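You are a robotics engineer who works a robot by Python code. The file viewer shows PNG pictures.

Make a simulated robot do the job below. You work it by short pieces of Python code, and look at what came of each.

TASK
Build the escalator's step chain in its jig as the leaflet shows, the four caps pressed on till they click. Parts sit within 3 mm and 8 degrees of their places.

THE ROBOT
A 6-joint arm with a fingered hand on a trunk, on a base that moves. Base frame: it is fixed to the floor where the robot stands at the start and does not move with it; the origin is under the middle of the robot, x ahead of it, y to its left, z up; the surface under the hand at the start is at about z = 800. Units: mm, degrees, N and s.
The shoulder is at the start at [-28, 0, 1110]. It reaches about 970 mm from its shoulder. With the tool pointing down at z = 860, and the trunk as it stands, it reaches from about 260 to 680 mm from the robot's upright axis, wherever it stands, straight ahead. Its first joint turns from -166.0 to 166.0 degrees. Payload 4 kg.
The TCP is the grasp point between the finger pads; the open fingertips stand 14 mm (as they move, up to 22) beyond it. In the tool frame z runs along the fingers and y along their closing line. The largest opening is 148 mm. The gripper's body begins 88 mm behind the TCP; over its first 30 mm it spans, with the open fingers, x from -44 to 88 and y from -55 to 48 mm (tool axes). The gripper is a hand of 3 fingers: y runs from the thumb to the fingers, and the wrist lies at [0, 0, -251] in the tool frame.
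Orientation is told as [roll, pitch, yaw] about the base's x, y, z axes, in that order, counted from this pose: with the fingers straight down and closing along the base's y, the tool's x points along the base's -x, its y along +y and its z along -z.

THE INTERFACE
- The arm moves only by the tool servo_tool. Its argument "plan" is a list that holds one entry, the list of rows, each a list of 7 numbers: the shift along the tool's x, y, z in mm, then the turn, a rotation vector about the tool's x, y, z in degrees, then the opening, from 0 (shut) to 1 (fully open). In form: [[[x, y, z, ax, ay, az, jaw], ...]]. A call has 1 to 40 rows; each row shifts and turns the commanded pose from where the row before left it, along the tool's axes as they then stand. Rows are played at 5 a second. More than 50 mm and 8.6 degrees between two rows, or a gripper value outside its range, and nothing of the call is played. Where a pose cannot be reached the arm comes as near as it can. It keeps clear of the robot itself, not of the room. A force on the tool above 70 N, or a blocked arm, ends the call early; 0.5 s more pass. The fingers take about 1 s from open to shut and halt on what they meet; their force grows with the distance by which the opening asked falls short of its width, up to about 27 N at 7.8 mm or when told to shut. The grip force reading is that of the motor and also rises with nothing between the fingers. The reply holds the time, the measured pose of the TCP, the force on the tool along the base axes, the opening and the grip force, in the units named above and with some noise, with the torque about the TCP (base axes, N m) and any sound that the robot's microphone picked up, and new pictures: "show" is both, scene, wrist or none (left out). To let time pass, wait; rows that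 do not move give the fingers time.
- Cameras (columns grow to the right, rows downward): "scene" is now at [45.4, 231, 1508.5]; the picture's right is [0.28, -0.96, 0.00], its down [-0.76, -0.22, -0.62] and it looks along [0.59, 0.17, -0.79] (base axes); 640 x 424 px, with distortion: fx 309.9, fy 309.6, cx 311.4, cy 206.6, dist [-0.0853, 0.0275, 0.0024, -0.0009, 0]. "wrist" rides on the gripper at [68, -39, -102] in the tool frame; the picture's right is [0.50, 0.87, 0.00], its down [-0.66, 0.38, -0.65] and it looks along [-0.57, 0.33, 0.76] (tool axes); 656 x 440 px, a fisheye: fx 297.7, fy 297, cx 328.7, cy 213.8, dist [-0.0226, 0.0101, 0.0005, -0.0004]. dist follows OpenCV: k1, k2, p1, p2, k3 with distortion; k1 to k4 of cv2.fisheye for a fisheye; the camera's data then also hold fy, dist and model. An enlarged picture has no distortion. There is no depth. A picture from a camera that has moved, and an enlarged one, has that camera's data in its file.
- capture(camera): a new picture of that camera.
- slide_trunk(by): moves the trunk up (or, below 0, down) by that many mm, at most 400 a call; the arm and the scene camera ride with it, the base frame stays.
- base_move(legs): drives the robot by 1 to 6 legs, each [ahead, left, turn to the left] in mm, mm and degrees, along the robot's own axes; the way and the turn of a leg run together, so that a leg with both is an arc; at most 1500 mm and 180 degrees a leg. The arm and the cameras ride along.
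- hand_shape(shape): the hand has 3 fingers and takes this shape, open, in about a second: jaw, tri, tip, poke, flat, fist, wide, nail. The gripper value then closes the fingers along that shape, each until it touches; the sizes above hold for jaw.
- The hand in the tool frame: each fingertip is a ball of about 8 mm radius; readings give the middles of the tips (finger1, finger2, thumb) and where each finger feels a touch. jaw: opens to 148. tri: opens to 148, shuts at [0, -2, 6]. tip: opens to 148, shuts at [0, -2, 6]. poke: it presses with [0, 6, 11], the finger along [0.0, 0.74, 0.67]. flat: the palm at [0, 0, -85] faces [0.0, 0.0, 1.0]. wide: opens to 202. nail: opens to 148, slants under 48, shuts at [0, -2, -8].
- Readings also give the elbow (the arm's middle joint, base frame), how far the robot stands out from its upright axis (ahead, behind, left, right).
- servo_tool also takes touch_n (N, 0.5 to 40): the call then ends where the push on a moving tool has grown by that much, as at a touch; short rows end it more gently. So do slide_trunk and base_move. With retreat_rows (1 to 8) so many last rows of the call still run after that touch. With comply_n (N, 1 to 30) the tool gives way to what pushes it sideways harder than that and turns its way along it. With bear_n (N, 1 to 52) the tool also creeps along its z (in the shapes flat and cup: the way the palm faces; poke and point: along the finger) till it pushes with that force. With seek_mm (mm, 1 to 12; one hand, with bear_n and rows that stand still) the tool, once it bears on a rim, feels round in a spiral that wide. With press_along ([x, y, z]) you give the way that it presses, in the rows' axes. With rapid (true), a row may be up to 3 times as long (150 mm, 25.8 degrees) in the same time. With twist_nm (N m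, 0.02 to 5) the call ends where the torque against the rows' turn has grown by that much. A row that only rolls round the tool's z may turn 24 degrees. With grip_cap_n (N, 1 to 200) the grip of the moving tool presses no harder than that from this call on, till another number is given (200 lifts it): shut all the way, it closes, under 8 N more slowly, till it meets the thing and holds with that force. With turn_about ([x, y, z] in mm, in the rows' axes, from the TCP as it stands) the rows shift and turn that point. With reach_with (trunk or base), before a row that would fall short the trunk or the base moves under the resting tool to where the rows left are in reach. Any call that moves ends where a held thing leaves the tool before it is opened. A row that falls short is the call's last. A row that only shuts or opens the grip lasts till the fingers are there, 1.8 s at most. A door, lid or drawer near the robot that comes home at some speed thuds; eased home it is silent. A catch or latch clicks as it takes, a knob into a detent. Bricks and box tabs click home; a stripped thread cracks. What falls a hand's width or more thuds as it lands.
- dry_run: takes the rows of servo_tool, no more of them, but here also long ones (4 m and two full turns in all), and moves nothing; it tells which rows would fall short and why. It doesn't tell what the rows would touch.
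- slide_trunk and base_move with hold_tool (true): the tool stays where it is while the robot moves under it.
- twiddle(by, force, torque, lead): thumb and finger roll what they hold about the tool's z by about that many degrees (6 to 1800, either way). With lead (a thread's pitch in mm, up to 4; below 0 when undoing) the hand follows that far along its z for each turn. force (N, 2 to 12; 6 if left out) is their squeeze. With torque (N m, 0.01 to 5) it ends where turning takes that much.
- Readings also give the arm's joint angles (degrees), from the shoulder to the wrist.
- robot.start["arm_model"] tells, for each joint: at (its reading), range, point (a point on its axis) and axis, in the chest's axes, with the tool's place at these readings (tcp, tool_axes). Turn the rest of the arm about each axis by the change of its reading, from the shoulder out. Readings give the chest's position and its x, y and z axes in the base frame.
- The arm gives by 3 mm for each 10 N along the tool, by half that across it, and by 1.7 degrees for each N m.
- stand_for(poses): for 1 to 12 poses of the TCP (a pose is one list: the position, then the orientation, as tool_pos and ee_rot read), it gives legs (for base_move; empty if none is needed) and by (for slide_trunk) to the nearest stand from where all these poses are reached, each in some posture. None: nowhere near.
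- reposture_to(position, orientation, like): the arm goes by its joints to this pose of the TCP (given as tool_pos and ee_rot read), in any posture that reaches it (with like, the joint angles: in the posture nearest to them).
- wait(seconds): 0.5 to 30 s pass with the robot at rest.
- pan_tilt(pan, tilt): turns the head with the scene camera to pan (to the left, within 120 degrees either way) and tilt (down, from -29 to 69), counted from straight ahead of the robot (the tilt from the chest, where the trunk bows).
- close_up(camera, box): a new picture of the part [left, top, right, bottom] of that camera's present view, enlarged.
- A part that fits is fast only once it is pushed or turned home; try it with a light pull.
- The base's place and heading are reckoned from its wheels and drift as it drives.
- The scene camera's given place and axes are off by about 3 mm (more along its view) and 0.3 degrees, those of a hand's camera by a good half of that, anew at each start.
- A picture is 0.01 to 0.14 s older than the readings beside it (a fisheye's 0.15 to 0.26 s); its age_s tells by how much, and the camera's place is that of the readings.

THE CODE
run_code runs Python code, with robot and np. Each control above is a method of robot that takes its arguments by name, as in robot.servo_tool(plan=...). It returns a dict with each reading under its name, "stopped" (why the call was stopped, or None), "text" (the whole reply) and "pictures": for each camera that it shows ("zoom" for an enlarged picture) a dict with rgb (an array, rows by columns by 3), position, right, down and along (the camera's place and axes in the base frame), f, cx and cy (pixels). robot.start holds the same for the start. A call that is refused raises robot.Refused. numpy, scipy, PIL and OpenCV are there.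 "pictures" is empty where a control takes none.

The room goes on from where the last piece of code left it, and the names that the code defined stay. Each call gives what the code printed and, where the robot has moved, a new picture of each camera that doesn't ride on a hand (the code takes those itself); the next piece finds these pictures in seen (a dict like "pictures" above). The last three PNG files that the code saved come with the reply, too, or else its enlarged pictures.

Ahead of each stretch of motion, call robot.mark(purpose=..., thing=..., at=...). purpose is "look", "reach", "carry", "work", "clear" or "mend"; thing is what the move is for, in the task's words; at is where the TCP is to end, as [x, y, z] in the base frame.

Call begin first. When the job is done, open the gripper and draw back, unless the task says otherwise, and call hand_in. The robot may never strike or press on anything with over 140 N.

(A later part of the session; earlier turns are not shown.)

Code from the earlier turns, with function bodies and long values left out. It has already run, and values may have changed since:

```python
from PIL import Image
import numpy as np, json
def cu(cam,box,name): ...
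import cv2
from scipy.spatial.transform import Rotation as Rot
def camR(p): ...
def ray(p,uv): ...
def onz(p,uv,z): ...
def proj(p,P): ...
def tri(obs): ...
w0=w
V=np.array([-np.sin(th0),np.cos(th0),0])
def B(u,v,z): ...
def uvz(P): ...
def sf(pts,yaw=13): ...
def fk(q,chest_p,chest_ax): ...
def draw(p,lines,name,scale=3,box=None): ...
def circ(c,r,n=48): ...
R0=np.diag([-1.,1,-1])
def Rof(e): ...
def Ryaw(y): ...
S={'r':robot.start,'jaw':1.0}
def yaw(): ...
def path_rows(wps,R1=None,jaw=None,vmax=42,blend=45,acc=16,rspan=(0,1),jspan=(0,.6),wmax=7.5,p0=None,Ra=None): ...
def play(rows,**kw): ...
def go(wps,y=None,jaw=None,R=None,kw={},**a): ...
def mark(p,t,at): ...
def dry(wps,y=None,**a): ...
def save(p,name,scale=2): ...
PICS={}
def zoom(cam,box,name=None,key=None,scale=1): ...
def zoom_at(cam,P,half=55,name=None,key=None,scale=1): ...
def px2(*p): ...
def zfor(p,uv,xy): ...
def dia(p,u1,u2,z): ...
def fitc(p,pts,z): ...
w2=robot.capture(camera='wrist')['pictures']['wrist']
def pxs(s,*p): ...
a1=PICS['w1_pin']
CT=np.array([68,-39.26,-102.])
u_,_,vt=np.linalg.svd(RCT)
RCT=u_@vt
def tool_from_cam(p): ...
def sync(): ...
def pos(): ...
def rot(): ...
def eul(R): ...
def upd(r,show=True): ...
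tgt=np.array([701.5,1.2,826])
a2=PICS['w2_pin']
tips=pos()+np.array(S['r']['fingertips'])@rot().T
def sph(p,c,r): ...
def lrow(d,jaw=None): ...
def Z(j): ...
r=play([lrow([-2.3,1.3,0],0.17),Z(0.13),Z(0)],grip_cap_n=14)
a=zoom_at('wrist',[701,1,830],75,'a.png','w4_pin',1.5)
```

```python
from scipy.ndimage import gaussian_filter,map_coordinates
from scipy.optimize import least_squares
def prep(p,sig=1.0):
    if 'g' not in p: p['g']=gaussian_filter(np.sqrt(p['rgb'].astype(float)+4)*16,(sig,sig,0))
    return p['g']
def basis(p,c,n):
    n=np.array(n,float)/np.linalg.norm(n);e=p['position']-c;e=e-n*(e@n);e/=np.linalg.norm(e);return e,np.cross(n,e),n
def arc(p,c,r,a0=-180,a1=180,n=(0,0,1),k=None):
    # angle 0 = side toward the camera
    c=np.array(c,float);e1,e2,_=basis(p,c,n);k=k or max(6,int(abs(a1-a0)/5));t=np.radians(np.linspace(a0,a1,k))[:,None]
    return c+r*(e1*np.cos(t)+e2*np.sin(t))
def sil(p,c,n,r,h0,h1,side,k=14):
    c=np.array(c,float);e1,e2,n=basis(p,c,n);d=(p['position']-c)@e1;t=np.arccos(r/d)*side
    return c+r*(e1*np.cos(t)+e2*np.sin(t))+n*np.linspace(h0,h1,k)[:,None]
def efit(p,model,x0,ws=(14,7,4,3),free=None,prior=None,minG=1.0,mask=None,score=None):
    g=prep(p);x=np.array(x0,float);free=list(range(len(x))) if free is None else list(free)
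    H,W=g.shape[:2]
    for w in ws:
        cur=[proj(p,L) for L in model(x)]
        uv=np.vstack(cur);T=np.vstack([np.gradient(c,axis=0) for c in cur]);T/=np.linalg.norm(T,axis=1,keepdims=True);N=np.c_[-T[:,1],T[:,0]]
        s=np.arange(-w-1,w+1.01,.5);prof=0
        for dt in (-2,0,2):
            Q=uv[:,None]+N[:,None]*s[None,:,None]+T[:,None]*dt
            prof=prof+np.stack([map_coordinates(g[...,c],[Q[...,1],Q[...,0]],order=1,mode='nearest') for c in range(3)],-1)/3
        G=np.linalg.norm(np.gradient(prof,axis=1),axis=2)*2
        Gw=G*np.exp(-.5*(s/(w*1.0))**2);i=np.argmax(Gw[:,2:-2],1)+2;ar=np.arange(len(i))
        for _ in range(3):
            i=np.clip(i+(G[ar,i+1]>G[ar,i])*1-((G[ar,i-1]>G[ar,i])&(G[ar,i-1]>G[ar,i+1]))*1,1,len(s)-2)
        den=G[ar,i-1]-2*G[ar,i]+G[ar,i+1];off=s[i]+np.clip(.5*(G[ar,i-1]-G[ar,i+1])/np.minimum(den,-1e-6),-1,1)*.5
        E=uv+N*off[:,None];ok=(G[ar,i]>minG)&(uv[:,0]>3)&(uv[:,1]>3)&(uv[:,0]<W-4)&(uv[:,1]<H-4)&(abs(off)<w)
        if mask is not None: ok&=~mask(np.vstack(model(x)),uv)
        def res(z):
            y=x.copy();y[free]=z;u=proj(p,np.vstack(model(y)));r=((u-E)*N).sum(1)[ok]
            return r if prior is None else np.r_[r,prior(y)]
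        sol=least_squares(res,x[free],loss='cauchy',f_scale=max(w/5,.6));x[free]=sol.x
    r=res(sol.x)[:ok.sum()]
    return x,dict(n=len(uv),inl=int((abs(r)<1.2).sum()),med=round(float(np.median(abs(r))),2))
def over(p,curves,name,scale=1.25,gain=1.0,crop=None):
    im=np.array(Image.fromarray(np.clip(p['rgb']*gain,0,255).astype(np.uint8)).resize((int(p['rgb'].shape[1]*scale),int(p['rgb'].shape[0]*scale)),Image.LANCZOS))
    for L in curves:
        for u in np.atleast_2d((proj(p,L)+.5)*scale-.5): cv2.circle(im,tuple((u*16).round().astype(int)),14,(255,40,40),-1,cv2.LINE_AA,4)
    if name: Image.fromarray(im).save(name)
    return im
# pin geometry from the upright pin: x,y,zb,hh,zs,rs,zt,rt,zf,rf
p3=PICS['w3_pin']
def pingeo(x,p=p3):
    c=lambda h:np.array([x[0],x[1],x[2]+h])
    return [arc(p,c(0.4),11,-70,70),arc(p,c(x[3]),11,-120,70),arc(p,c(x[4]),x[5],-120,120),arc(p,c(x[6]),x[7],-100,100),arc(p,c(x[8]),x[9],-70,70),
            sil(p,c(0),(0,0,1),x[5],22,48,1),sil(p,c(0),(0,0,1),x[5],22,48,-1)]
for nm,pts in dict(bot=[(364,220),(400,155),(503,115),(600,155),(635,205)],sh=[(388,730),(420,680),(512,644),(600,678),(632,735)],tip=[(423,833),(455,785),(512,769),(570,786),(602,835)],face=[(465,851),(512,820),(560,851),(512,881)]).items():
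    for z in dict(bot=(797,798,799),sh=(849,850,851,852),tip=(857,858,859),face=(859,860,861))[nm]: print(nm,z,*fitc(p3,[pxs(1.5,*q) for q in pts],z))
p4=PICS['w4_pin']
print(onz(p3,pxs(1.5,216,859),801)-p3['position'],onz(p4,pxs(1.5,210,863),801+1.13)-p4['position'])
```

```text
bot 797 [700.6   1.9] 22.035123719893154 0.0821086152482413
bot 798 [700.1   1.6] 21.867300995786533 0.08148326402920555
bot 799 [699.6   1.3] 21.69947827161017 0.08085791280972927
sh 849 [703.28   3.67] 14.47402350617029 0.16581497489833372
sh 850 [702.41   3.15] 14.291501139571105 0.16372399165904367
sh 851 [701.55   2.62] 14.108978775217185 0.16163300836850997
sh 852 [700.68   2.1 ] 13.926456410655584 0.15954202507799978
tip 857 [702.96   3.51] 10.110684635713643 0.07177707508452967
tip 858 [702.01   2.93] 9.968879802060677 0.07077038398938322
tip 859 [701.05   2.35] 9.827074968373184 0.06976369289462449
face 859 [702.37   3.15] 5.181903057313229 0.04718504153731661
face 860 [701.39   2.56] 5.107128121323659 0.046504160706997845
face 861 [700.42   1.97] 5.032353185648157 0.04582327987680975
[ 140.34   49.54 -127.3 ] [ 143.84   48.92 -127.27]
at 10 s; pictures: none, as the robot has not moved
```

```python
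def axis(x): n=np.array([x[3]/57.3,x[4]/57.3,1]);return n/np.linalg.norm(n)
def pin_model(p,held=True):
    def m(x):
        n=axis(x);c=lambda h:np.array(x[:3])+n*h
        L=[arc(p,c(0.4),11,-50 if held else -70,50 if held else 70,n),arc(p,c(8.7),11,-30 if held else -120,30 if held else 120,n),arc(p,c(55),7,-115,115,n),arc(p,c(62.3),4.9,-100,100,n),arc(p,c(63.8),2.5,-70,70,n),
           sil(p,c(0),n,7,32 if held else 14,52,1),sil(p,c(0),n,7,32 if held else 14,52,-1)]
        return L
    return m
x3,i3=efit(p3,pin_model(p3,False),[700.6,1.9,797,0,0]);print(x3,i3)
x4,i4=efit(p4,pin_model(p4),[700.9,0.8,798,1,-1]);print(x4,i4, 'rel tool',x4[:3]-p4['tool_pos'])
Image.fromarray(np.hstack([over(p3,pin_model(p3,False)(x3),None,1,1.5),over(p4,pin_model(p4)(x4),None,1,1.5)])).save('a.png')
```

```text
[700.09   1.74 797.57  -0.01  -0.02] {'n': 218, 'inl': 151, 'med': 0.43}
[702.79   0.96 798.66   0.32  -0.98] {'n': 174, 'inl': 119, 'med': 0.37} rel tool [  2.07  -0.27 -28.76]
at 10 s; pictures: a.png
```

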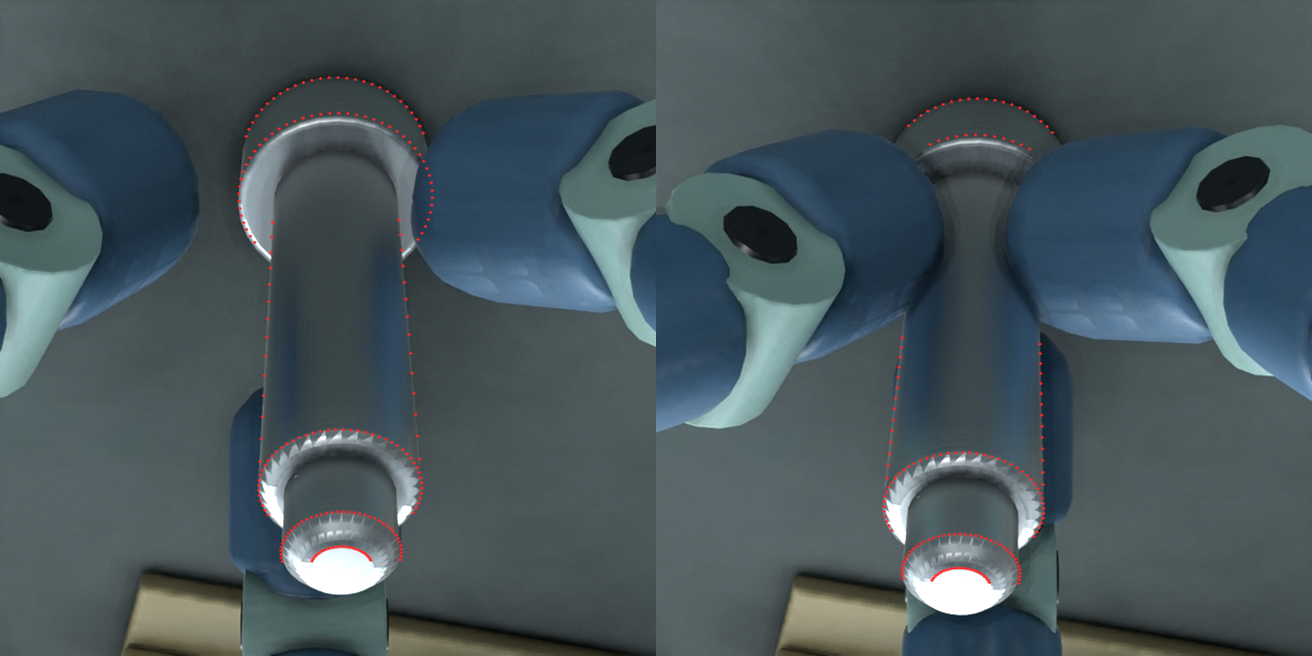

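```python
CT=np.array([70.0,-39.0,-102.]);sync()
def held(x,p=None):
    # store the held part's origin and axis in the tool frame
    S['ho']=rot().T@(np.array(x[:3])-pos());S['hn']=rot().T@axis(x);print('in hand',S['ho'],np.degrees(S['hn'][:2]))
def level(y,n=None):
    R=Ryaw(y);n=R@(S['hn'] if n is None else n);v=np.cross(n,[0,0,1]);return Rot.from_rotvec(v).as_matrix()@R
held(x4)
R1=level(-17);tgt=np.array([410.5,65.5,816.5+13])-R1@S['ho']
mark('carry','pin',tgt)
wps=[pos()+[0,0,55],B(600,-178,890),B(480,-140,890),tgt+[0,0,25],tgt]
go(wps,R=R1,rspan=(.5,.92),blend=40)
a=zoom_at('wrist',tgt-[0,0,10],85,'a.png','w5',1.25)
```

```text
in hand [-0.08 -0.05 28.75] [-0.3  -0.92]
t 12.6 cam-pos [410.11  67.4  855.6 ] [ -0.78  -0.58 -16.92] read [407.7, 69.5, 857.2] F [0.9, 0.4, -1.8] T [-0.05, 0.01, -0.04] gap 18.9 grip 13.8 | touch: [[5.2, 3.0, 2.6], [-6.0, 3.1, 2.9], [-0.8, -7.2, 4.4]]
at 13 s; pictures: scene, a.png
```

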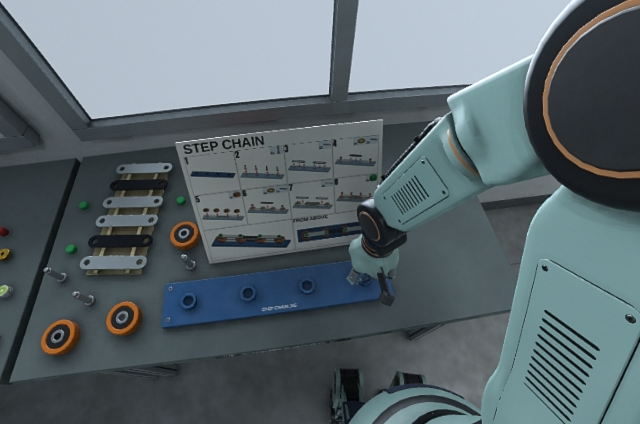

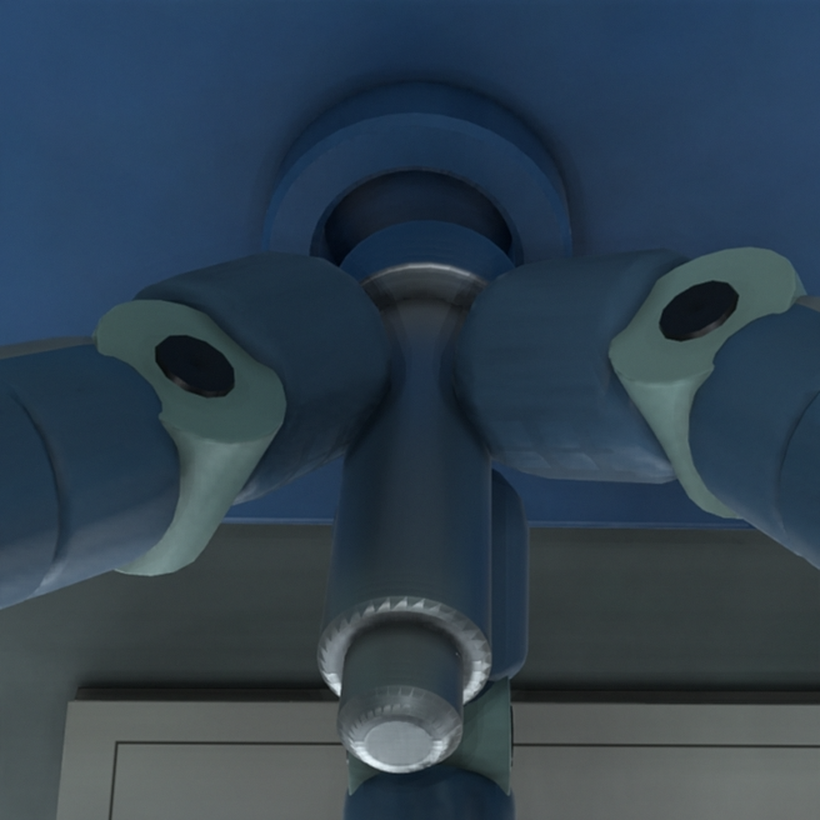

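```python
pb=PICS['w1_s4']
def sockgeo(p,a=180,b=180):
    return lambda x:[arc(p,x[:3],x[3],-a,a),arc(p,x[:3],x[4],-b,b)]
xb,ib=efit(pb,sockgeo(pb),[409.7,65.2,816.5,11.4,17.8],free=[0,1,3,4],ws=(6,3,2));print(xb,ib)
p5=PICS['w5']
x0=np.r_[pos()+rot()@S['ho'],np.degrees(rot()@S['hn'])[:2]]
x5,i5=efit(p5,pin_model(p5),x0);print(x0,x5,i5)
for z in (814.5,815.5,816.5,817.5):
    xi=fitc(p5,[pxs(1.25,*q) for q in [(310,247),(340,195),(417,167),(490,192),(523,250)]],z)
    xs,is_=efit(p5,sockgeo(p5,85,72),[*xi[0],z,xi[1]/2,17.7],free=[0,1,3,4],ws=(6,3,2));print(xs,is_)
over(p5,sockgeo(p5,85,72)(xs)+pin_model(p5)(x5),'a.png',1.25,1.6);
```

```text
[409.62  65.81 816.5   11.42  18.03] {'n': 144, 'inl': 136, 'med': 0.24}
[410.34  66.87 826.85  -0.31  -0.05] [410.48  67.38 827.23  -1.05  -1.11] {'n': 174, 'inl': 149, 'med': 0.28}
[413.26  66.13 814.5   12.76  17.97] {'n': 62, 'inl': 40, 'med': 0.56}
[412.73  66.05 815.5   12.71  17.88] {'n': 62, 'inl': 39, 'med': 0.6}
[412.2   66.01 816.5   12.69  17.79] {'n': 62, 'inl': 39, 'med': 0.69}
[411.65  65.94 817.5   12.63  17.69] {'n': 62, 'inl': 39, 'med': 0.66}
at 13 s; pictures: a.png
```

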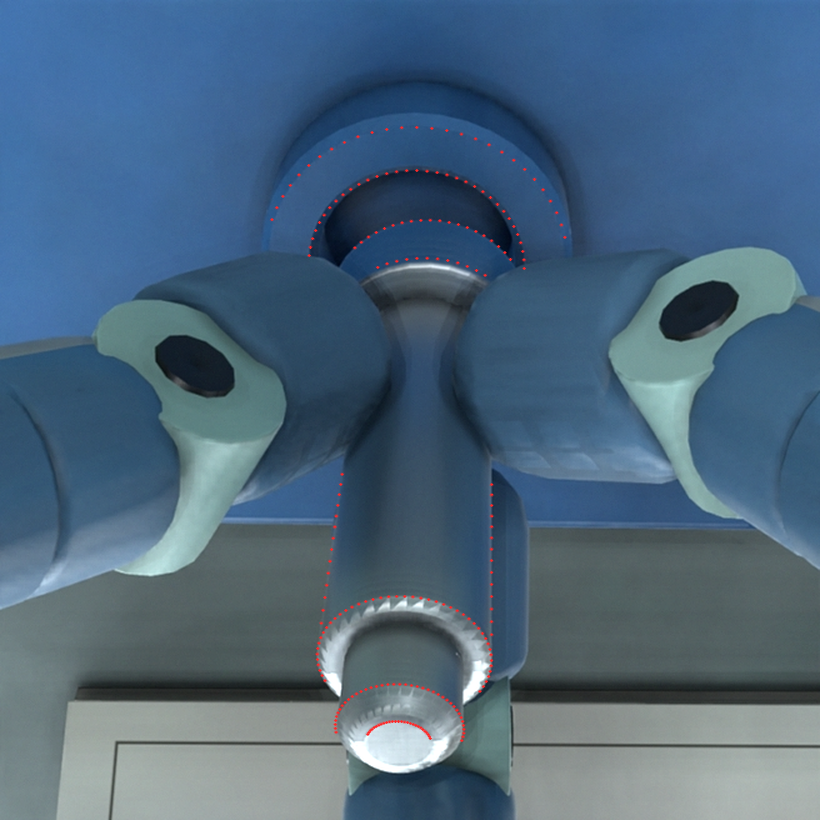

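```python
q=zoom_at('wrist',[402,64,816],50,None,'w5s')
def gainsave(p,name,g=2,scale=1.25,gray=False):
    im=p['rgb'].astype(float)
    if gray: im=im.mean(2)
    lo,hi=np.percentile(im,[1,99]);im=np.clip((im-lo)/(hi-lo),0,1)**.8*255
    Image.fromarray(im.astype(np.uint8)).resize((int(im.shape[1]*scale),int(im.shape[0]*scale)),Image.LANCZOS).save(name)
gainsave(q,'a.png',scale=1.5)
```

```text
at 13 s; pictures: a.png
```

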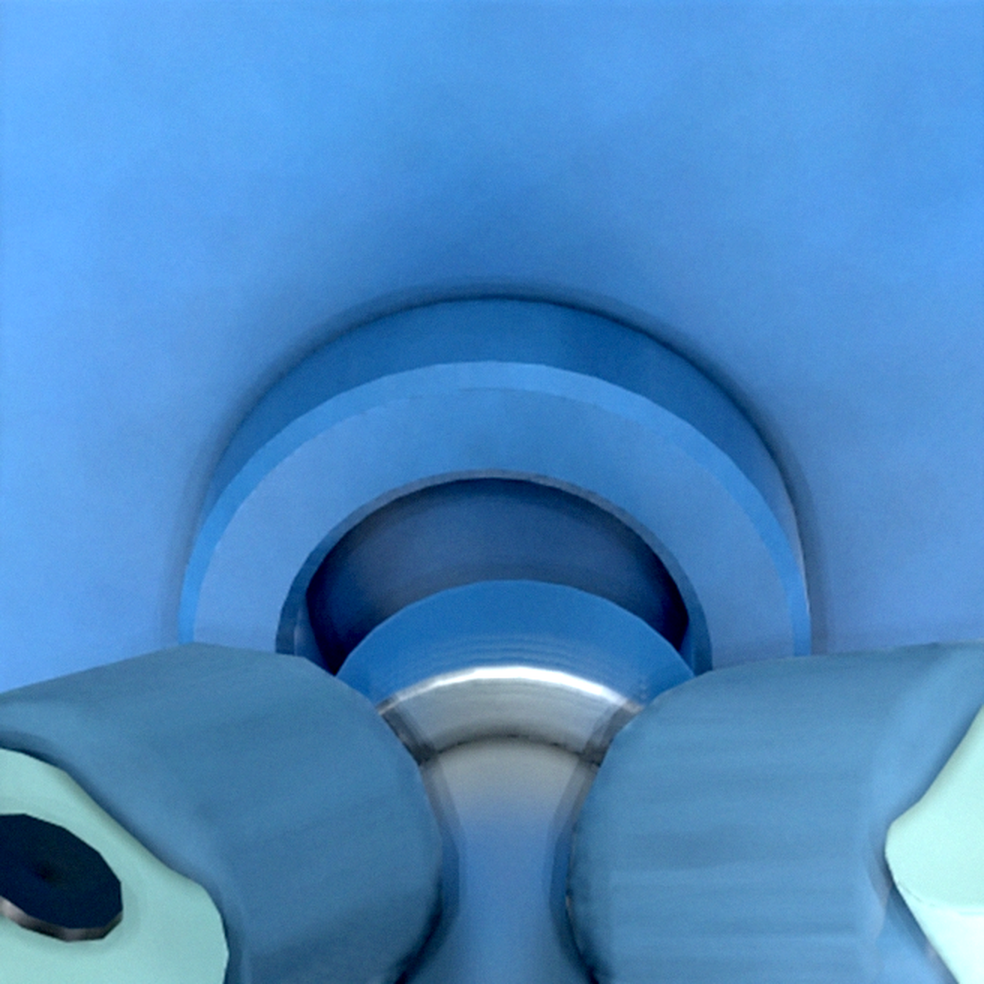

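```python
E={'bot':[(222,450),(300,358),(400,308),(492,295),(600,311),(700,372),(775,465)],
   'och':[(178,630),(205,525),(300,420),(400,373),(492,360),(600,376),(700,432),(785,535),(810,640)],
   'top':[(195,630),(232,520),(320,432),(400,399),(492,387),(600,403),(700,464),(770,555),(793,645)],
   'ich':[(275,640),(292,585),(350,515),(420,479),(492,469),(570,481),(640,521),(695,590),(711,655)],
   'bore':[(294,640),(320,565),(370,513),(430,485),(492,477),(560,487),(630,525),(680,590),(694,650)]}
for k,dz in dict(bot=-9,och=-1,top=0,ich=0,bore=-1).items(): print(k,*fitc(q,[pxs(1.5,*u) for u in E[k]],816.5+dz))
def sock_model(p,a=75):
    def m(x):
        c=np.array(x[:3]);return [arc(p,c-[0,0,x[7]],x[3],-60,60),arc(p,c-[0,0,x[6]],x[3],-a,a),arc(p,c,x[3]-x[6],-a,a),arc(p,c,x[4]+x[5],-a-10,a+10),arc(p,c-[0,0,x[5]],x[4],-50,50)]
    return m
xs,is_=efit(q,sock_model(q),[411.5,66,816.5,18.5,11.6,1,1,9],free=[0,1,3,4,5,6,7],ws=(3,2,2));print(xs,is_)
print('pin foot',fitc(q,[pxs(1.5,*u) for u in [(337,672),(380,624),(440,591),(512,579),(580,591),(640,623),(694,675)]],827.6))
```

```text
bot [411.08  65.76] 36.23193361522287 0.06321318005402464
och [411.53  65.97] 36.59887877487866 0.0694593836709022
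top [411.48  65.93] 34.49694173899594 0.05399856501616474
ich [411.61  65.95] 25.24200608744867 0.0390243873924036
bore [411.56  65.96] 23.245356508858002 0.023813912336044695
[411.64  65.92 816.5   18.37  11.63   1.02   1.02   9.07] {'n': 138, 'inl': 129, 'med': 0.14}
pin foot (array([410.4 ,  67.18]), np.float64(21.825751511914923), np.float64(0.073693461934194))
at 13 s; pictures: none, as the robot has not moved
```

```python
def step_rows(poses,jaw=None):
    p,R=pos(),rot();rows=[]
    for P,Rn in poses:
        rows.append([*map(float,R.T@(P-p)),*map(float,np.degrees(Rot.from_matrix(R.T@Rn).as_rotvec())),float(S['jaw'] if jaw is None else jaw)]);p,R=P,Rn
    return rows
def insert(xy,zs,R1,**kw):
    # the held part's origin goes through xy at the heights zs
    return play(step_rows([(np.array([xy[0],xy[1],z])-R1@S['ho'],R1) for z in zs]),**kw)
def part_now(): return pos()+rot()@S['ho']
held(x5);R1=level(-17)
mark('carry','pin',np.array([411.3,65.9,808])-R1@S['ho'])
r=insert([411.3,65.9],[823,819,815,811,808,806,804.5],R1,touch_n=5);print(part_now())
a=zoom_at('wrist',pos()-[0,0,5],85,'a.png','w6',1)
```

```text
in hand [-0.07  0.47 28.37] [ 0.09 -2.14]
t 14.6 cam-pos [410.4   65.5  839.15] [ -2.11   0.32 -17.06] read [407.6, 66.6, 839.4] F [-0.4, 0.1, 1.5] T [0.0, -0.01, -0.03] gap 18.0 grip 13.9 | touch: [[5.0, 3.9, 2.2], [-6.7, 2.5, 3.8], [-1.2, -7.1, 4.6]] | stopped in row 7: the force on the tool changed by as much as was asked; the commanded pose now lies on the row's line, as far along as the tool got
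[410.15  64.98 810.78]
at 15 s; pictures: scene, a.png
```

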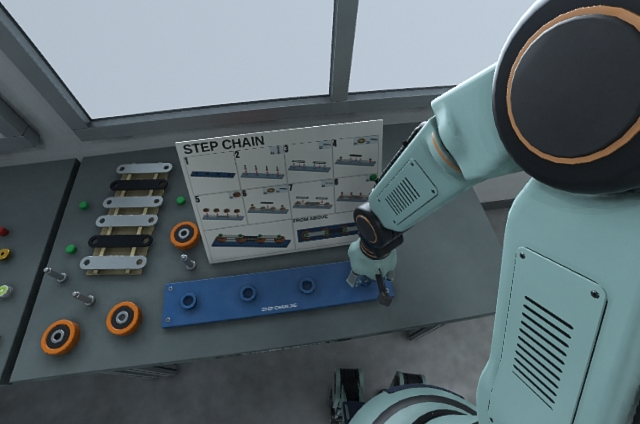

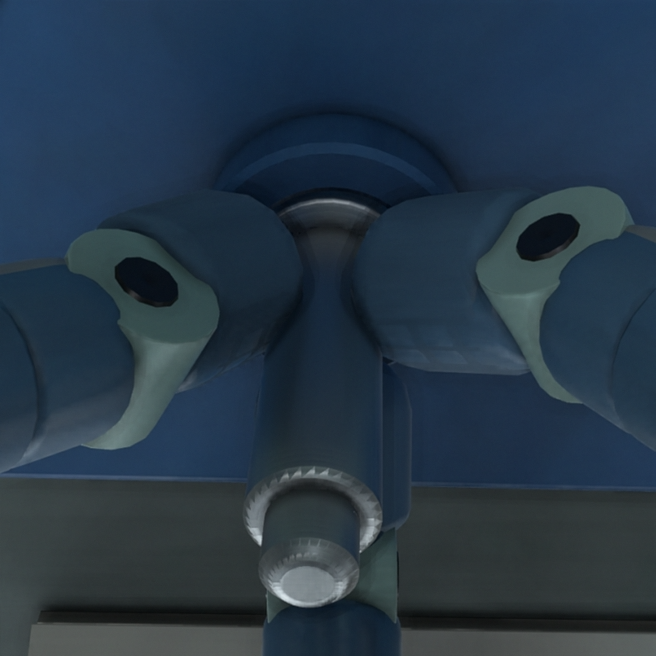

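```python
p6=PICS['w6']
x6,i6=efit(p6,pin_model(p6),np.r_[part_now(),0,0]);print(x6,i6)
tgt=pos()+[0,0,75];mark('clear','pin',tgt)
j0=S['jaw'];S['jaw']=0.22
play([Z(0.22)]+path_rows([tgt],Ryaw(-17),rspan=(.3,1),acc=14))
a=zoom_at('wrist',[411,66,845],60,None,'w7')
x7,i7=efit(a,pin_model(a,False),[411,66,810,0,0]);print(x7,i7);over(a,pin_model(a,False)(x7),'a.png',1,1.5)
d=V*417;mark('reach','pin',pos()+d)
upd(robot.pan_tilt(pan=0,tilt=62),False)
r=upd(robot.base_move(legs=[[float(d[0]),float(d[1]),0]]));print(r['robot x, y, heading'])
save(S['w'],'w.png',1.5)
```

```text
[411.06  65.58 810.25  -0.01  -0.38] {'n': 174, 'inl': 136, 'med': 0.54}
t 16.9 cam-pos [409.19  66.58 915.06] [ -0.12  -0.11 -17.07] read [406.8, 67.5, 914.9] F [-0.3, -0.1, 0.3] T [-0.02, 0.0, 0.01] gap 32.0 grip 0.2 | 
[410.21  66.24 812.05  -0.31  -0.1 ] {'n': 218, 'inl': 153, 'med': 0.42}
t 22.1 cam-pos [314.38 462.31 914.64] [ -0.15  -0.12 -16.7 ] read [311.7, 464.4, 915.5] F [-0.3, 0.6, -0.3] T [-0.02, 0.0, 0.0] gap 32.0 grip 0.0 | 
[31.1, 347.5, 0.4]
at 22 s; pictures: scene, a.png, w.png
```

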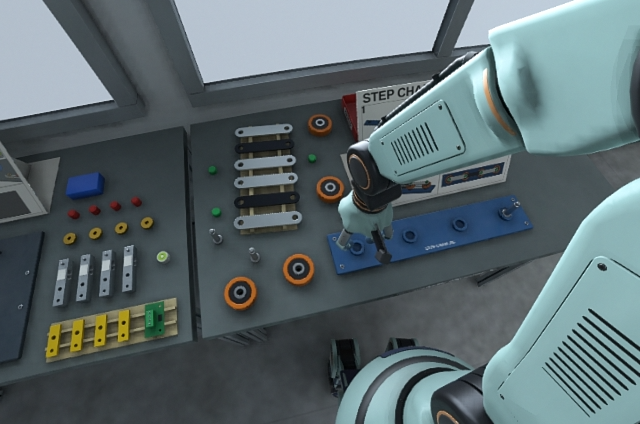

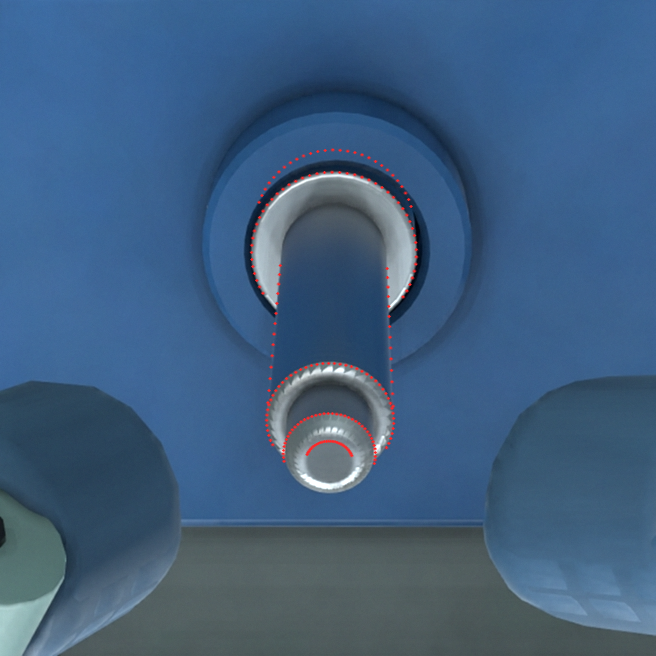

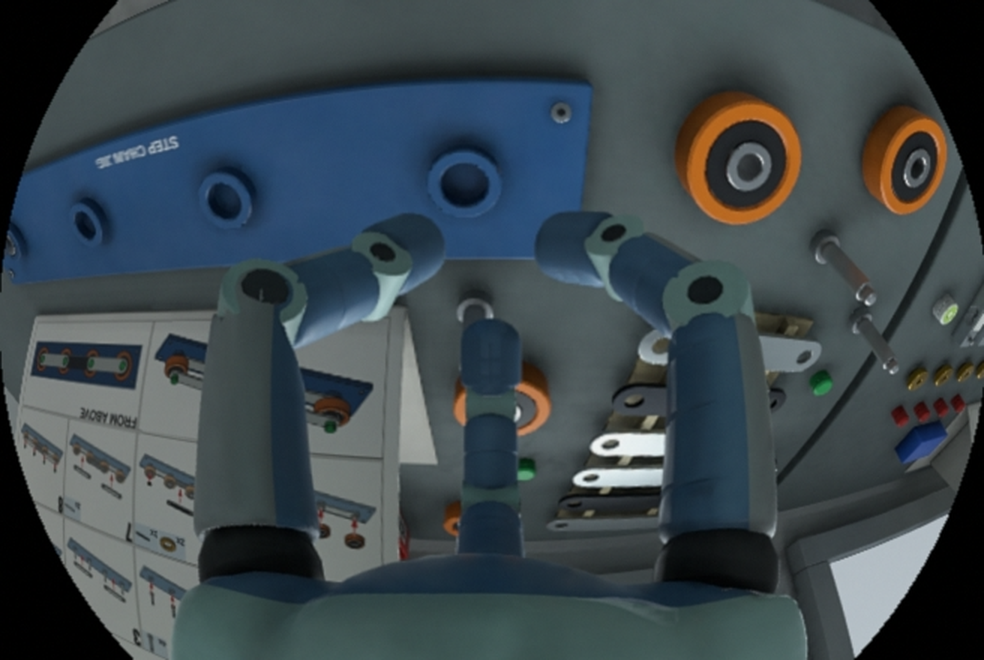

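```python
def sock_m(p,a=75,full=False):
    def m(x):
        c=np.array(x[:3])
        if full: return [arc(p,c-[0,0,1],18.15,-80,80),arc(p,c-[0,0,9],18.15,-60,60),arc(p,c,12.5,-180,180),arc(p,c-[0,0,1],11.5,-60,60),arc(p,c,17.15,110,250)]
        return [arc(p,c-[0,0,9],18.15,-60,60),arc(p,c-[0,0,1],18.15,-a,a),arc(p,c,17.15,-a,a),arc(p,c,12.5,-a-10,a+10),arc(p,c-[0,0,1],11.5,-50,50)]
    return m
w=S['w'];ims=[];SK={}
for k,u in {1:(465,183),2:(228,198),3:(88,222)}.items():
    P=onz(w,pxs(1.5,*u),818.5);z=zoom_at('wrist',P,50)
    x,i=efit(z,sock_m(z,full=True),P,ws=(8,4,3),free=[0,1]);x2,i=efit(z,sock_m(z,full=True),x,ws=(3,2));print(k,x,x2,i,uvz(x));SK[k]=x
    ims.append(over(z,sock_m(z,full=True)(x2),None,.6,1.5))
Image.fromarray(np.hstack(ims)).save('a.png')
for k,u in {3:(475,313),2:(825,246),1:(863,320)}.items(): P=onz(w,pxs(1.5,*u),807);print('pin',k,P,uvz(P))
print(uvz(onz(w,pxs(1.5,405,308),801)))
zoom('scene',[195,110,345,250],'b.png',None,1.5);
```

```text
1 [321.37 450.9  818.5 ] [321.43 450.88 818.35] {'n': 180, 'inl': 41, 'med': 0.59} [415.2  366.33 818.5 ]
2 [349.89 323.69 818.5 ] [349.65 324.   818.9 ] {'n': 180, 'inl': 52, 'med': 0.54} [414.14 235.97 818.5 ]
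3 [384.92 190.33 818.5 ] [385.45 189.52 817.79] {'n': 180, 'inl': 88, 'med': 0.6} [418.04  98.13 818.5 ]
pin 3 [409.14 473.7  807.  ] [505.86 368.64 807.  ]
pin 2 [297.51 684.72 807.  ] [444.96 599.47 807.  ]
pin 1 [340.82 782.04 807.  ] [509.2  684.44 807.  ]
[506.93 323.98 801.  ]
at 22 s; pictures: a.png, b.png
```

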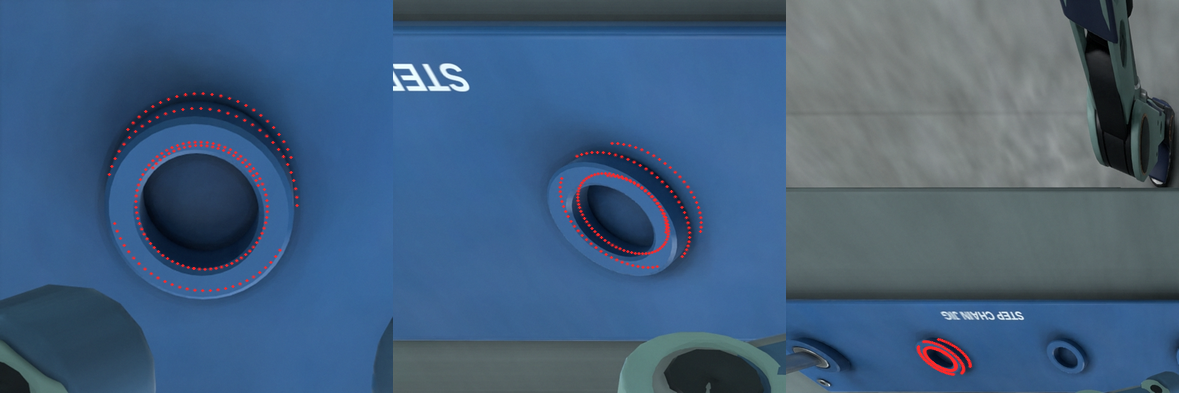

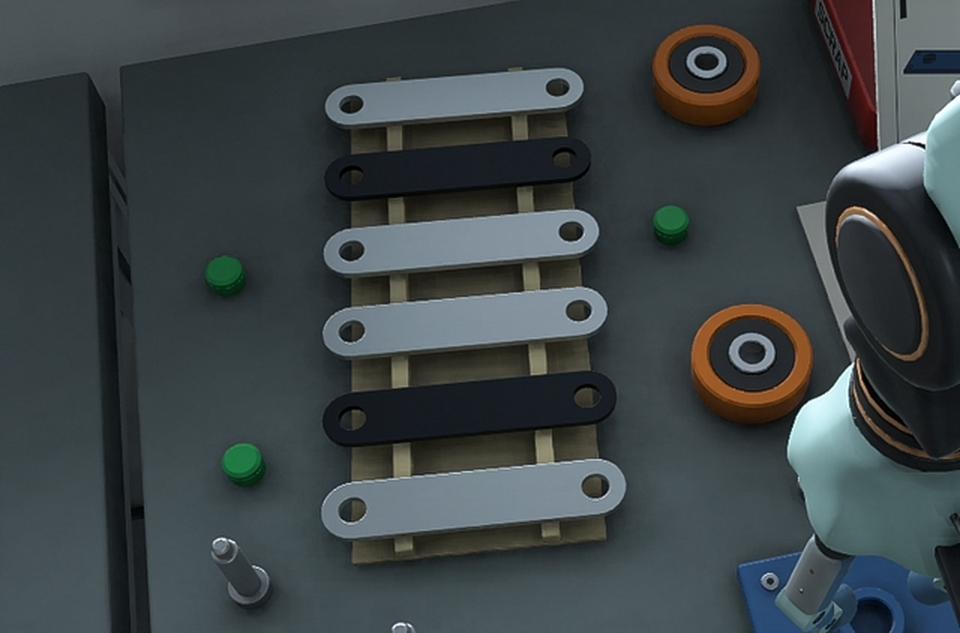

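```python
import itertools
def gsearch(p,model,x0,grid,cap=8):
    g=prep(p)
    if 'gx' not in p: p['gy'],p['gx']=np.gradient(g,axis=0).astype(np.float32),np.gradient(g,axis=1).astype(np.float32)
    x0=np.array(x0,float);cur=[proj(p,L) for L in model(x0)];uv=np.vstack(cur)
    T=np.vstack([np.gradient(c,axis=0) for c in cur]);T/=np.linalg.norm(T,axis=1,keepdims=True);N=np.c_[-T[:,1],T[:,0]]
    J=[np.r_[d,np.zeros(len(x0)-len(d))] for d,_,_ in grid]
    Ju=np.stack([(proj(p,np.vstack(model(x0+d*.5)))-proj(p,np.vstack(model(x0-d*.5)))) for d in J])
    D=np.array(list(itertools.product(*[np.arange(-r,r+1e-6,s) for _,r,s in grid])))
    H,W=g.shape[:2];sc=np.zeros(len(D))
    for i in range(0,len(D),4000):
        Q=uv+np.einsum('dk,knc->dnc',D[i:i+4000],Ju);X=np.clip(Q[...,0].round().astype(int),0,W-1);Y=np.clip(Q[...,1].round().astype(int),0,H-1)
        G=np.linalg.norm(p['gx'][Y,X]*N[:,0,None]+p['gy'][Y,X]*N[:,1,None],axis=2)
        sc[i:i+4000]=np.sqrt(np.minimum(G,cap)).mean(1)
    return x0+D[sc.argmax()]@np.array(J)
def locate(p,model,x0,rng=5,zr=3,free=None,ws=(3,2,2),step=None,**k):
    x0=np.array(x0,float);d=x0[:3]-p['position'];dist=np.linalg.norm(d);step=step or max(dist/p['f']*1.5,rng/25)
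    grid=[([1,0,0],rng,step),([0,1,0],rng,step)]
    if zr: grid.append((list(d/abs(d[2])),zr,max(1.,zr/4)))
    x=gsearch(p,model,x0,grid)
    if not zr and free is None: free=[0,1]
    return efit(p,model,x,ws=ws,free=free,**k)
ims=[]
for k in (1,2):
    z=zoom_at('wrist',SK[k],50);x,i=locate(z,sock_m(z,full=True),SK[k],5,4);print(k,x,i,uvz(x));SK[k]=x;ims.append(over(z,sock_m(z,full=True)(x),None,.6,1.5))
Image.fromarray(np.hstack(ims)).save('a.png')
tgt=np.array([409.1,473.7,892]);mark('reach','pin',tgt)
go([tgt],y=-17,jaw=0.22)
z=zoom_at('wrist',[409,474,835],60,None,'p3h');x,i=locate(z,pin_model(z,False),[409.1,473.7,798,0,0],6,3,free=[0,1,2]);print(x,i);over(z,pin_model(z,False)(x),'b.png',1,1.5);xp=x
```

```text
1 [323.   450.69 818.34] {'n': 180, 'inl': 172, 'med': 0.12} [416.75 365.75 818.34]
2 [353.82 319.5  818.32] {'n': 180, 'inl': 159, 'med': 0.25} [417.02 230.99 818.32]
t 23.5 cam-pos [408.51 474.98 890.93] [ -0.14  -0.01 -16.72] read [405.3, 475.3, 893.1] F [0.5, 0.1, 0.5] T [0.0, 0.0, 0.01] gap 32.0 grip 0.0 | 
[408.5  475.47 796.11   0.     0.  ] {'n': 218, 'inl': 142, 'med': 0.77}
at 23 s; pictures: scene, a.png, b.png
```

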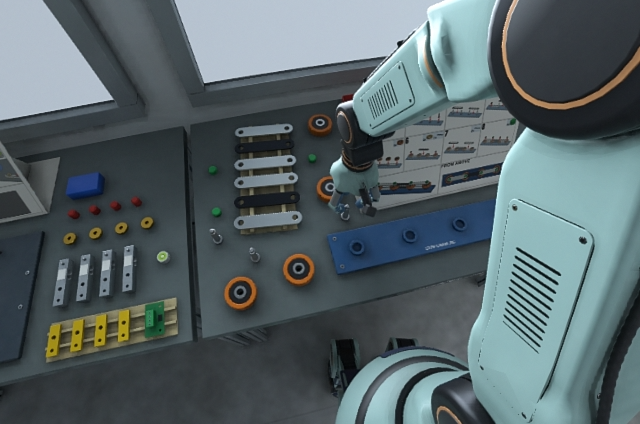

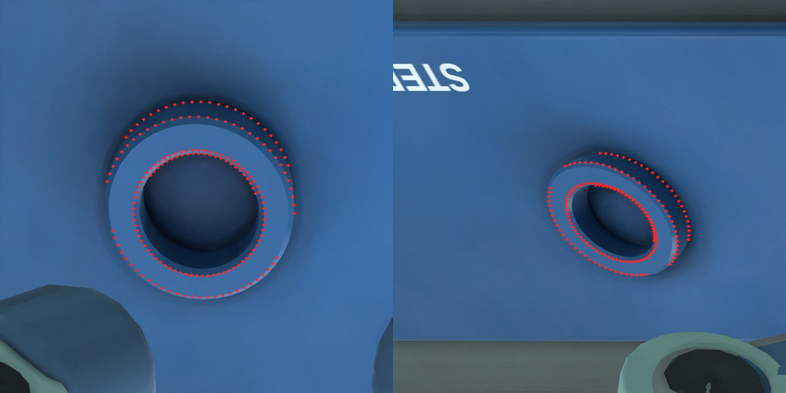

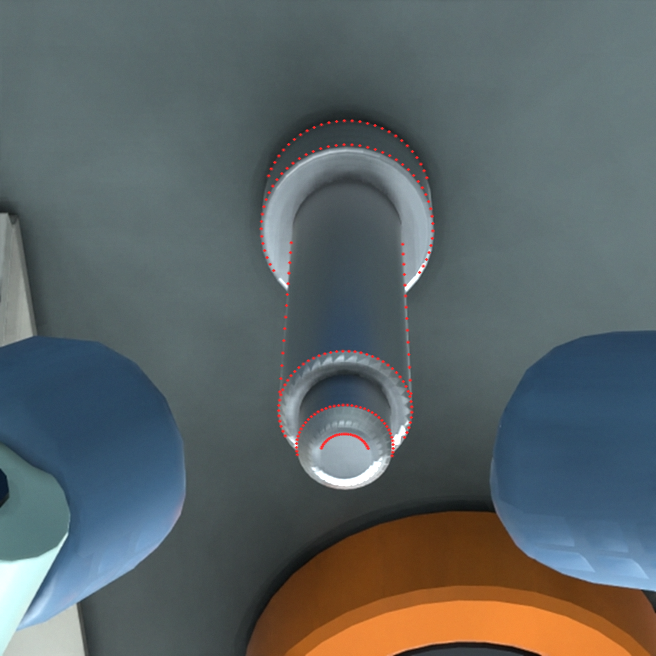

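```python
def toolcam(p):
    q=dict(p);q['position']=CT.copy();q['right'],q['down'],q['along']=RCT.T;return q
def fingerpt(p,uv,az,off):
    q=toolcam(p);d=ray(q,uv)[0];e=np.array([np.cos(np.radians(az)),np.sin(np.radians(az)),0]);n=np.array([-e[1],e[0],0]);n*=np.sign(n@CT)
    t=(off-CT@n)/(d@n);P=CT+t*d;return np.array([P@e,P[2]])
for nm,p,th,f1 in [('open',w0,[(292,250),(261,374)],[(1012,249),(1047,377)]),('0.27',w2,[(451,315),(295,376)],[(848,299),(968,382)])]:
    print(nm,'thumb',[fingerpt(p,px2(*u),-90,9.5) for u in th],'f1',[fingerpt(p,px2(*u),30,9.5) for u in f1])
print('0.22',[fingerpt(w,pxs(1.5,*u),-90,9.5) for u in [(382,251),(261,286)]],[fingerpt(w,pxs(1.5,*u),30,9.5) for u in [(612,233),(705,290)]])
print('grip14',fingerpt(p4,pxs(1.5,156,351),-90,9.5),fingerpt(p4,pxs(1.5,865,275),30,9.5))
print('roller',[ (z,)+fitc(w,[pxs(1.5,*u) for u in [(677,158),(738,106),(801,160),(738,224),(695,205),(785,200)]],z) for z in (818,822)])
```

```text
open thumb [array([ 78.15, -16.28]), array([ 66.56, -46.06])] f1 [array([ 77.65, -16.15]), array([ 66.67, -46.96])]
0.27 thumb [array([ 45.81, -15.17]), array([ 62.06, -43.71])] f1 [array([46.26, -9.97]), array([ 56.36, -41.65])]
0.22 [array([ 34.73, -13.5 ]), array([ 54.76, -40.42])] [array([39.98, -9.27]), array([ 52.43, -40.3 ])]
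grip14 [ 26.14 -14.67] [ 30.78 -10.48]
roller [(818, array([271. , 585.2]), np.float64(72.66223917151294), np.float64(2.068896214344007)), (822, array([270.3 , 582.38]), np.float64(71.19874996363848), np.float64(2.0272266027761816))]
at 23 s; pictures: none, as the robot has not moved
```

```python
def grab_pin(x):
    tgt=np.array([x[0],x[1],x[2]+31]);mark('reach','pin',tgt)
    rows=path_rows([tgt+[0,0,35],tgt],Ryaw(-17),0.17,jspan=(.5,1),vmax=30,acc=12)
    play(rows+[Z(0.15),Z(0)],grip_cap_n=14)
    z=zoom_at('wrist',pos()+[0,0,3],80);xh,i=locate(z,pin_model(z),np.r_[pos()-[0,0,30.5],0,0],2.5,2,ws=(8,4,3,2));print(xh,i);held(xh)
    return over(z,pin_model(z)(xh),None,.8,1.5)
def hover_pin(sock,via):
    R1=level(-17);tgt=np.array([sock[0],sock[1],818.3+13])-R1@S['ho'];mark('carry','pin',tgt)
    go([pos()+[0,0,50]]+via+[tgt+[0,0,20],tgt],R=R1,blend=35)
    z=zoom_at('wrist',pos()-[0,0,8],85);xh,i=efit(z,pin_model(z),np.r_[part_now(),np.degrees(rot()@S['hn'])[:2]]);print('pin',xh,i);held(xh)
    q=zoom_at('wrist',sock,50);xs,i=locate(q,sock_m(q),sock,5,3);print('sock',xs,i)
    return xs,over(z,pin_model(z)(xh)+sock_m(z)(xs),None,.8,1.5)
im1=grab_pin(xp)
SK[3]=2*SK[2]-SK[1]+[-.3,1,0]
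xs,im2=hover_pin(SK[3],[B(445,340,885)])
Image.fromarray(np.hstack([im1,im2])).save('a.png')
```

```text
t 26.1 cam-pos [409.08 474.43 827.79] [ -0.11  -0.13 -17.25] read [405.7, 476.2, 827.7] F [0.6, 0.1, 0.2] T [-0.02, 0.05, 0.0] gap 8.1 grip 10.1 | mean force: [-0.05, 0.02, 0.5] | touch: [[6.6, 5.2, 6.1], [-4.8, 4.4, 6.2], [0.3, -5.2, 5.5]]
[408.42 475.59 798.    -0.09   0.03] {'n': 174, 'inl': 145, 'med': 0.28}
in hand [ 1.04  0.97 29.78] [-0.04 -0.11]
t 28.8 cam-pos [382.73 187.36 861.27] [ -0.04   0.16 -17.28] read [380.4, 190.7, 862.0] F [0.3, 0.2, -0.9] T [0.03, 0.0, 0.02] gap 8.1 grip 14.0 | touch: [[7.1, 4.6, 5.9], [-5.7, 4.0, 6.5], [-0.3, -4.6, 6.4]]
pin [382.77 189.23 832.42   0.04  -0.51] {'n': 174, 'inl': 139, 'med': 0.37}
in hand [ 0.43  1.82 28.86] [-0.03 -0.52]
sock [382.69 190.8  819.29] {'n': 138, 'inl': 132, 'med': 0.17}
at 29 s; pictures: scene, a.png
```

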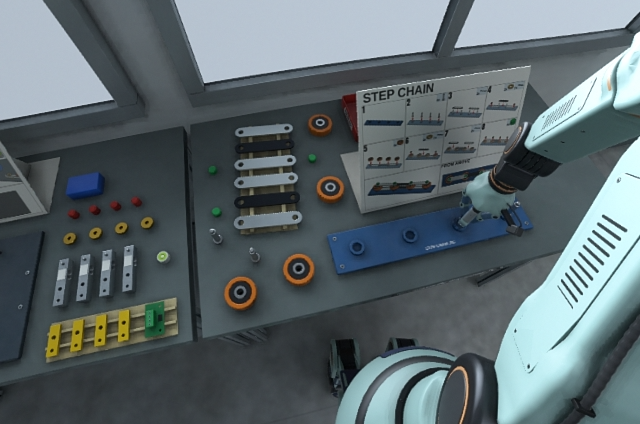

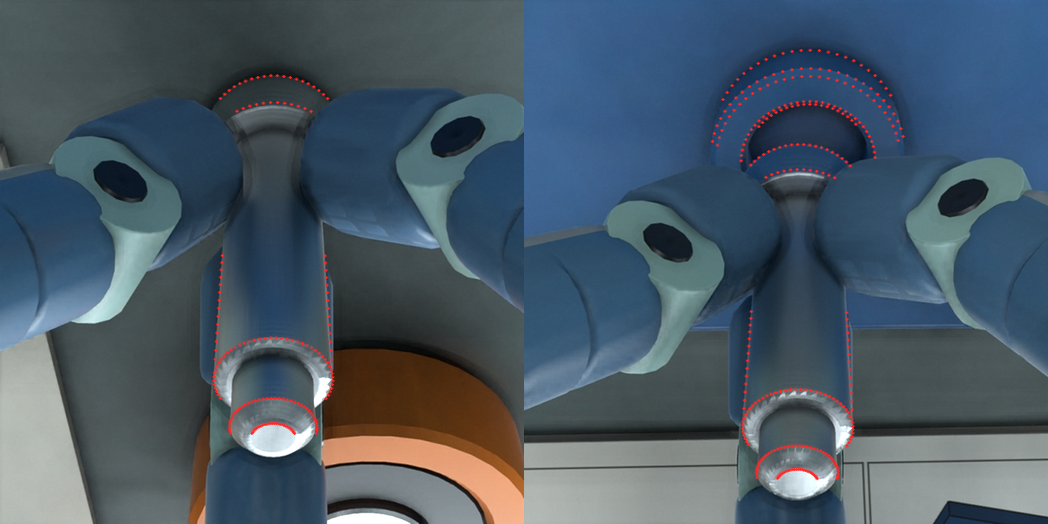

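```python
def seat_pin(xs):
    R1=level(-17);z=xs[2];mark('carry','pin',np.array([xs[0],xs[1],z-9])-R1@S['ho'])
    r=insert(xs[:2],z+np.array([8,3.5,-.5,-4.5,-8,-10.5,-13]),R1,touch_n=5)
    zz=zoom_at('wrist',pos()-[0,0,5],85);xh,i=efit(zz,pin_model(zz),np.r_[part_now(),0,0])
    m=lambda x:sock_m(zz,45)(x)[:3];x2,i2=locate(zz,m,xs,3,0)
    print('pin',xh,i,'sock',x2,i2,'foot vs rim',xh[:3]-x2)
    over(zz,pin_model(zz)(xh)+m(x2),'a.png',.8,1.5);return xh[2]-x2[2]
dz=seat_pin(xs);SK[3]=xs
```

```text
t 30.8 cam-pos [382.32 190.28 839.08] [ -0.46   0.01 -16.76] read [381.1, 191.1, 838.8] F [0.0, -0.5, 1.3] T [-0.02, -0.01, -0.01] gap 8.2 grip 14.3 | touch: [[6.9, 4.2, 5.0], [-5.7, 3.7, 5.7], [-0.2, -4.0, 7.0]] | stopped in row 7: the force on the tool changed by as much as was asked; the commanded pose now lies on the row's line, as far along as the tool got
pin [382.58 192.06 810.45  -0.29  -0.03] {'n': 174, 'inl': 140, 'med': 0.57} sock [382.19 192.53 819.29] {'n': 60, 'inl': 50, 'med': 0.34} foot vs rim [ 0.39 -0.47 -8.84]
at 31 s; pictures: scene, a.png
```

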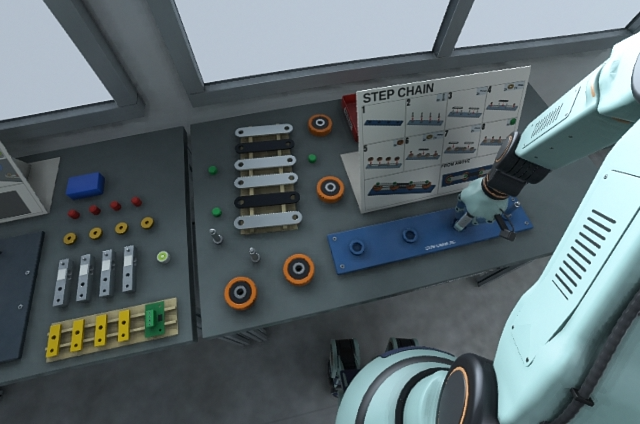

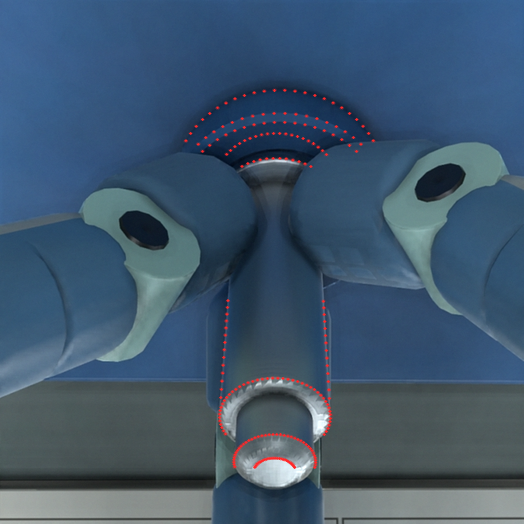

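```python
def release(j,rise,wps,y,what,nxt,jaw=None,**k):
    mark('clear',what,pos()+[0,0,rise]);play([Z(j)]) if False else None
    S['jaw']=j;rows=[Z(j)]+path_rows([pos()+[0,0,rise]]+wps,Ryaw(y),jaw,**k)
    mark('reach',nxt,wps[-1]);return play(rows)
def find_pin(P):
    z=zoom_at('wrist',[P[0],P[1],835],60);x,i=locate(z,pin_model(z,False),[P[0],P[1],797.5,0,0],7,2,free=[0,1,2]);print('pin',x,i);return x,i,over(z,pin_model(z,False)(x),None,.65,1.5)
P=np.array([298.5,684.5,892])
release(0.22,78,[P+[0,0,18],P],-17,'pin','pin',blend=25,rspan=(.2,.8))
xp,i,im0=find_pin(P)
Image.fromarray(im0).save('a.png')
assert i['inl']>120
im1=grab_pin(xp)
xs,im2=hover_pin(SK[2]+[-.7,.7,0],[])
Image.fromarray(np.hstack([im1,im2])).save('b.png')
```

```text
t 35.6 cam-pos [301.21 683.4  890.91] [  0.09  -0.04 -16.83] read [298.6, 685.6, 891.8] F [-0.3, 0.6, -0.7] T [0.0, -0.03, 0.0] gap 32.4 grip 0.1 | 
pin [299.1  688.62 795.3    0.     0.  ] {'n': 218, 'inl': 132, 'med': 0.63}
t 38.7 cam-pos [298.36 689.52 826.34] [  0.11   0.03 -17.38] read [295.0, 690.8, 827.0] F [0.3, 0.5, -0.4] T [0.02, 0.03, -0.01] gap 9.7 grip 11.2 | mean force: [0.12, -0.15, 0.39] | touch: [[5.6, 3.5, 4.6], [-7.5, 3.3, 6.3], [0.1, -6.9, 5.4]]
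[298.54 690.   798.36   0.87  -0.43] {'n': 174, 'inl': 143, 'med': 0.31}
in hand [-0.05  0.45 27.98] [-0.92 -0.03]
t 41.7 cam-pos [353.87 319.16 861.81] [  0.08  -0.93 -16.66] read [351.4, 320.8, 862.5] F [0.2, -0.3, -1.1] T [-0.03, 0.0, -0.01] gap 9.6 grip 13.9 | touch: [[4.6, 3.0, 4.8], [-6.4, 4.0, 6.8], [-0.1, -7.0, 6.5]]
pin [354.45 319.81 834.19   0.31  -1.31] {'n': 174, 'inl': 137, 'med': 0.38}
in hand [ 0.08  0.75 27.63] [-1.6  -1.08]
sock [351.84 320.82 816.2 ] {'n': 138, 'inl': 130, 'med': 0.18}
at 42 s; pictures: scene, a.png, b.png
```

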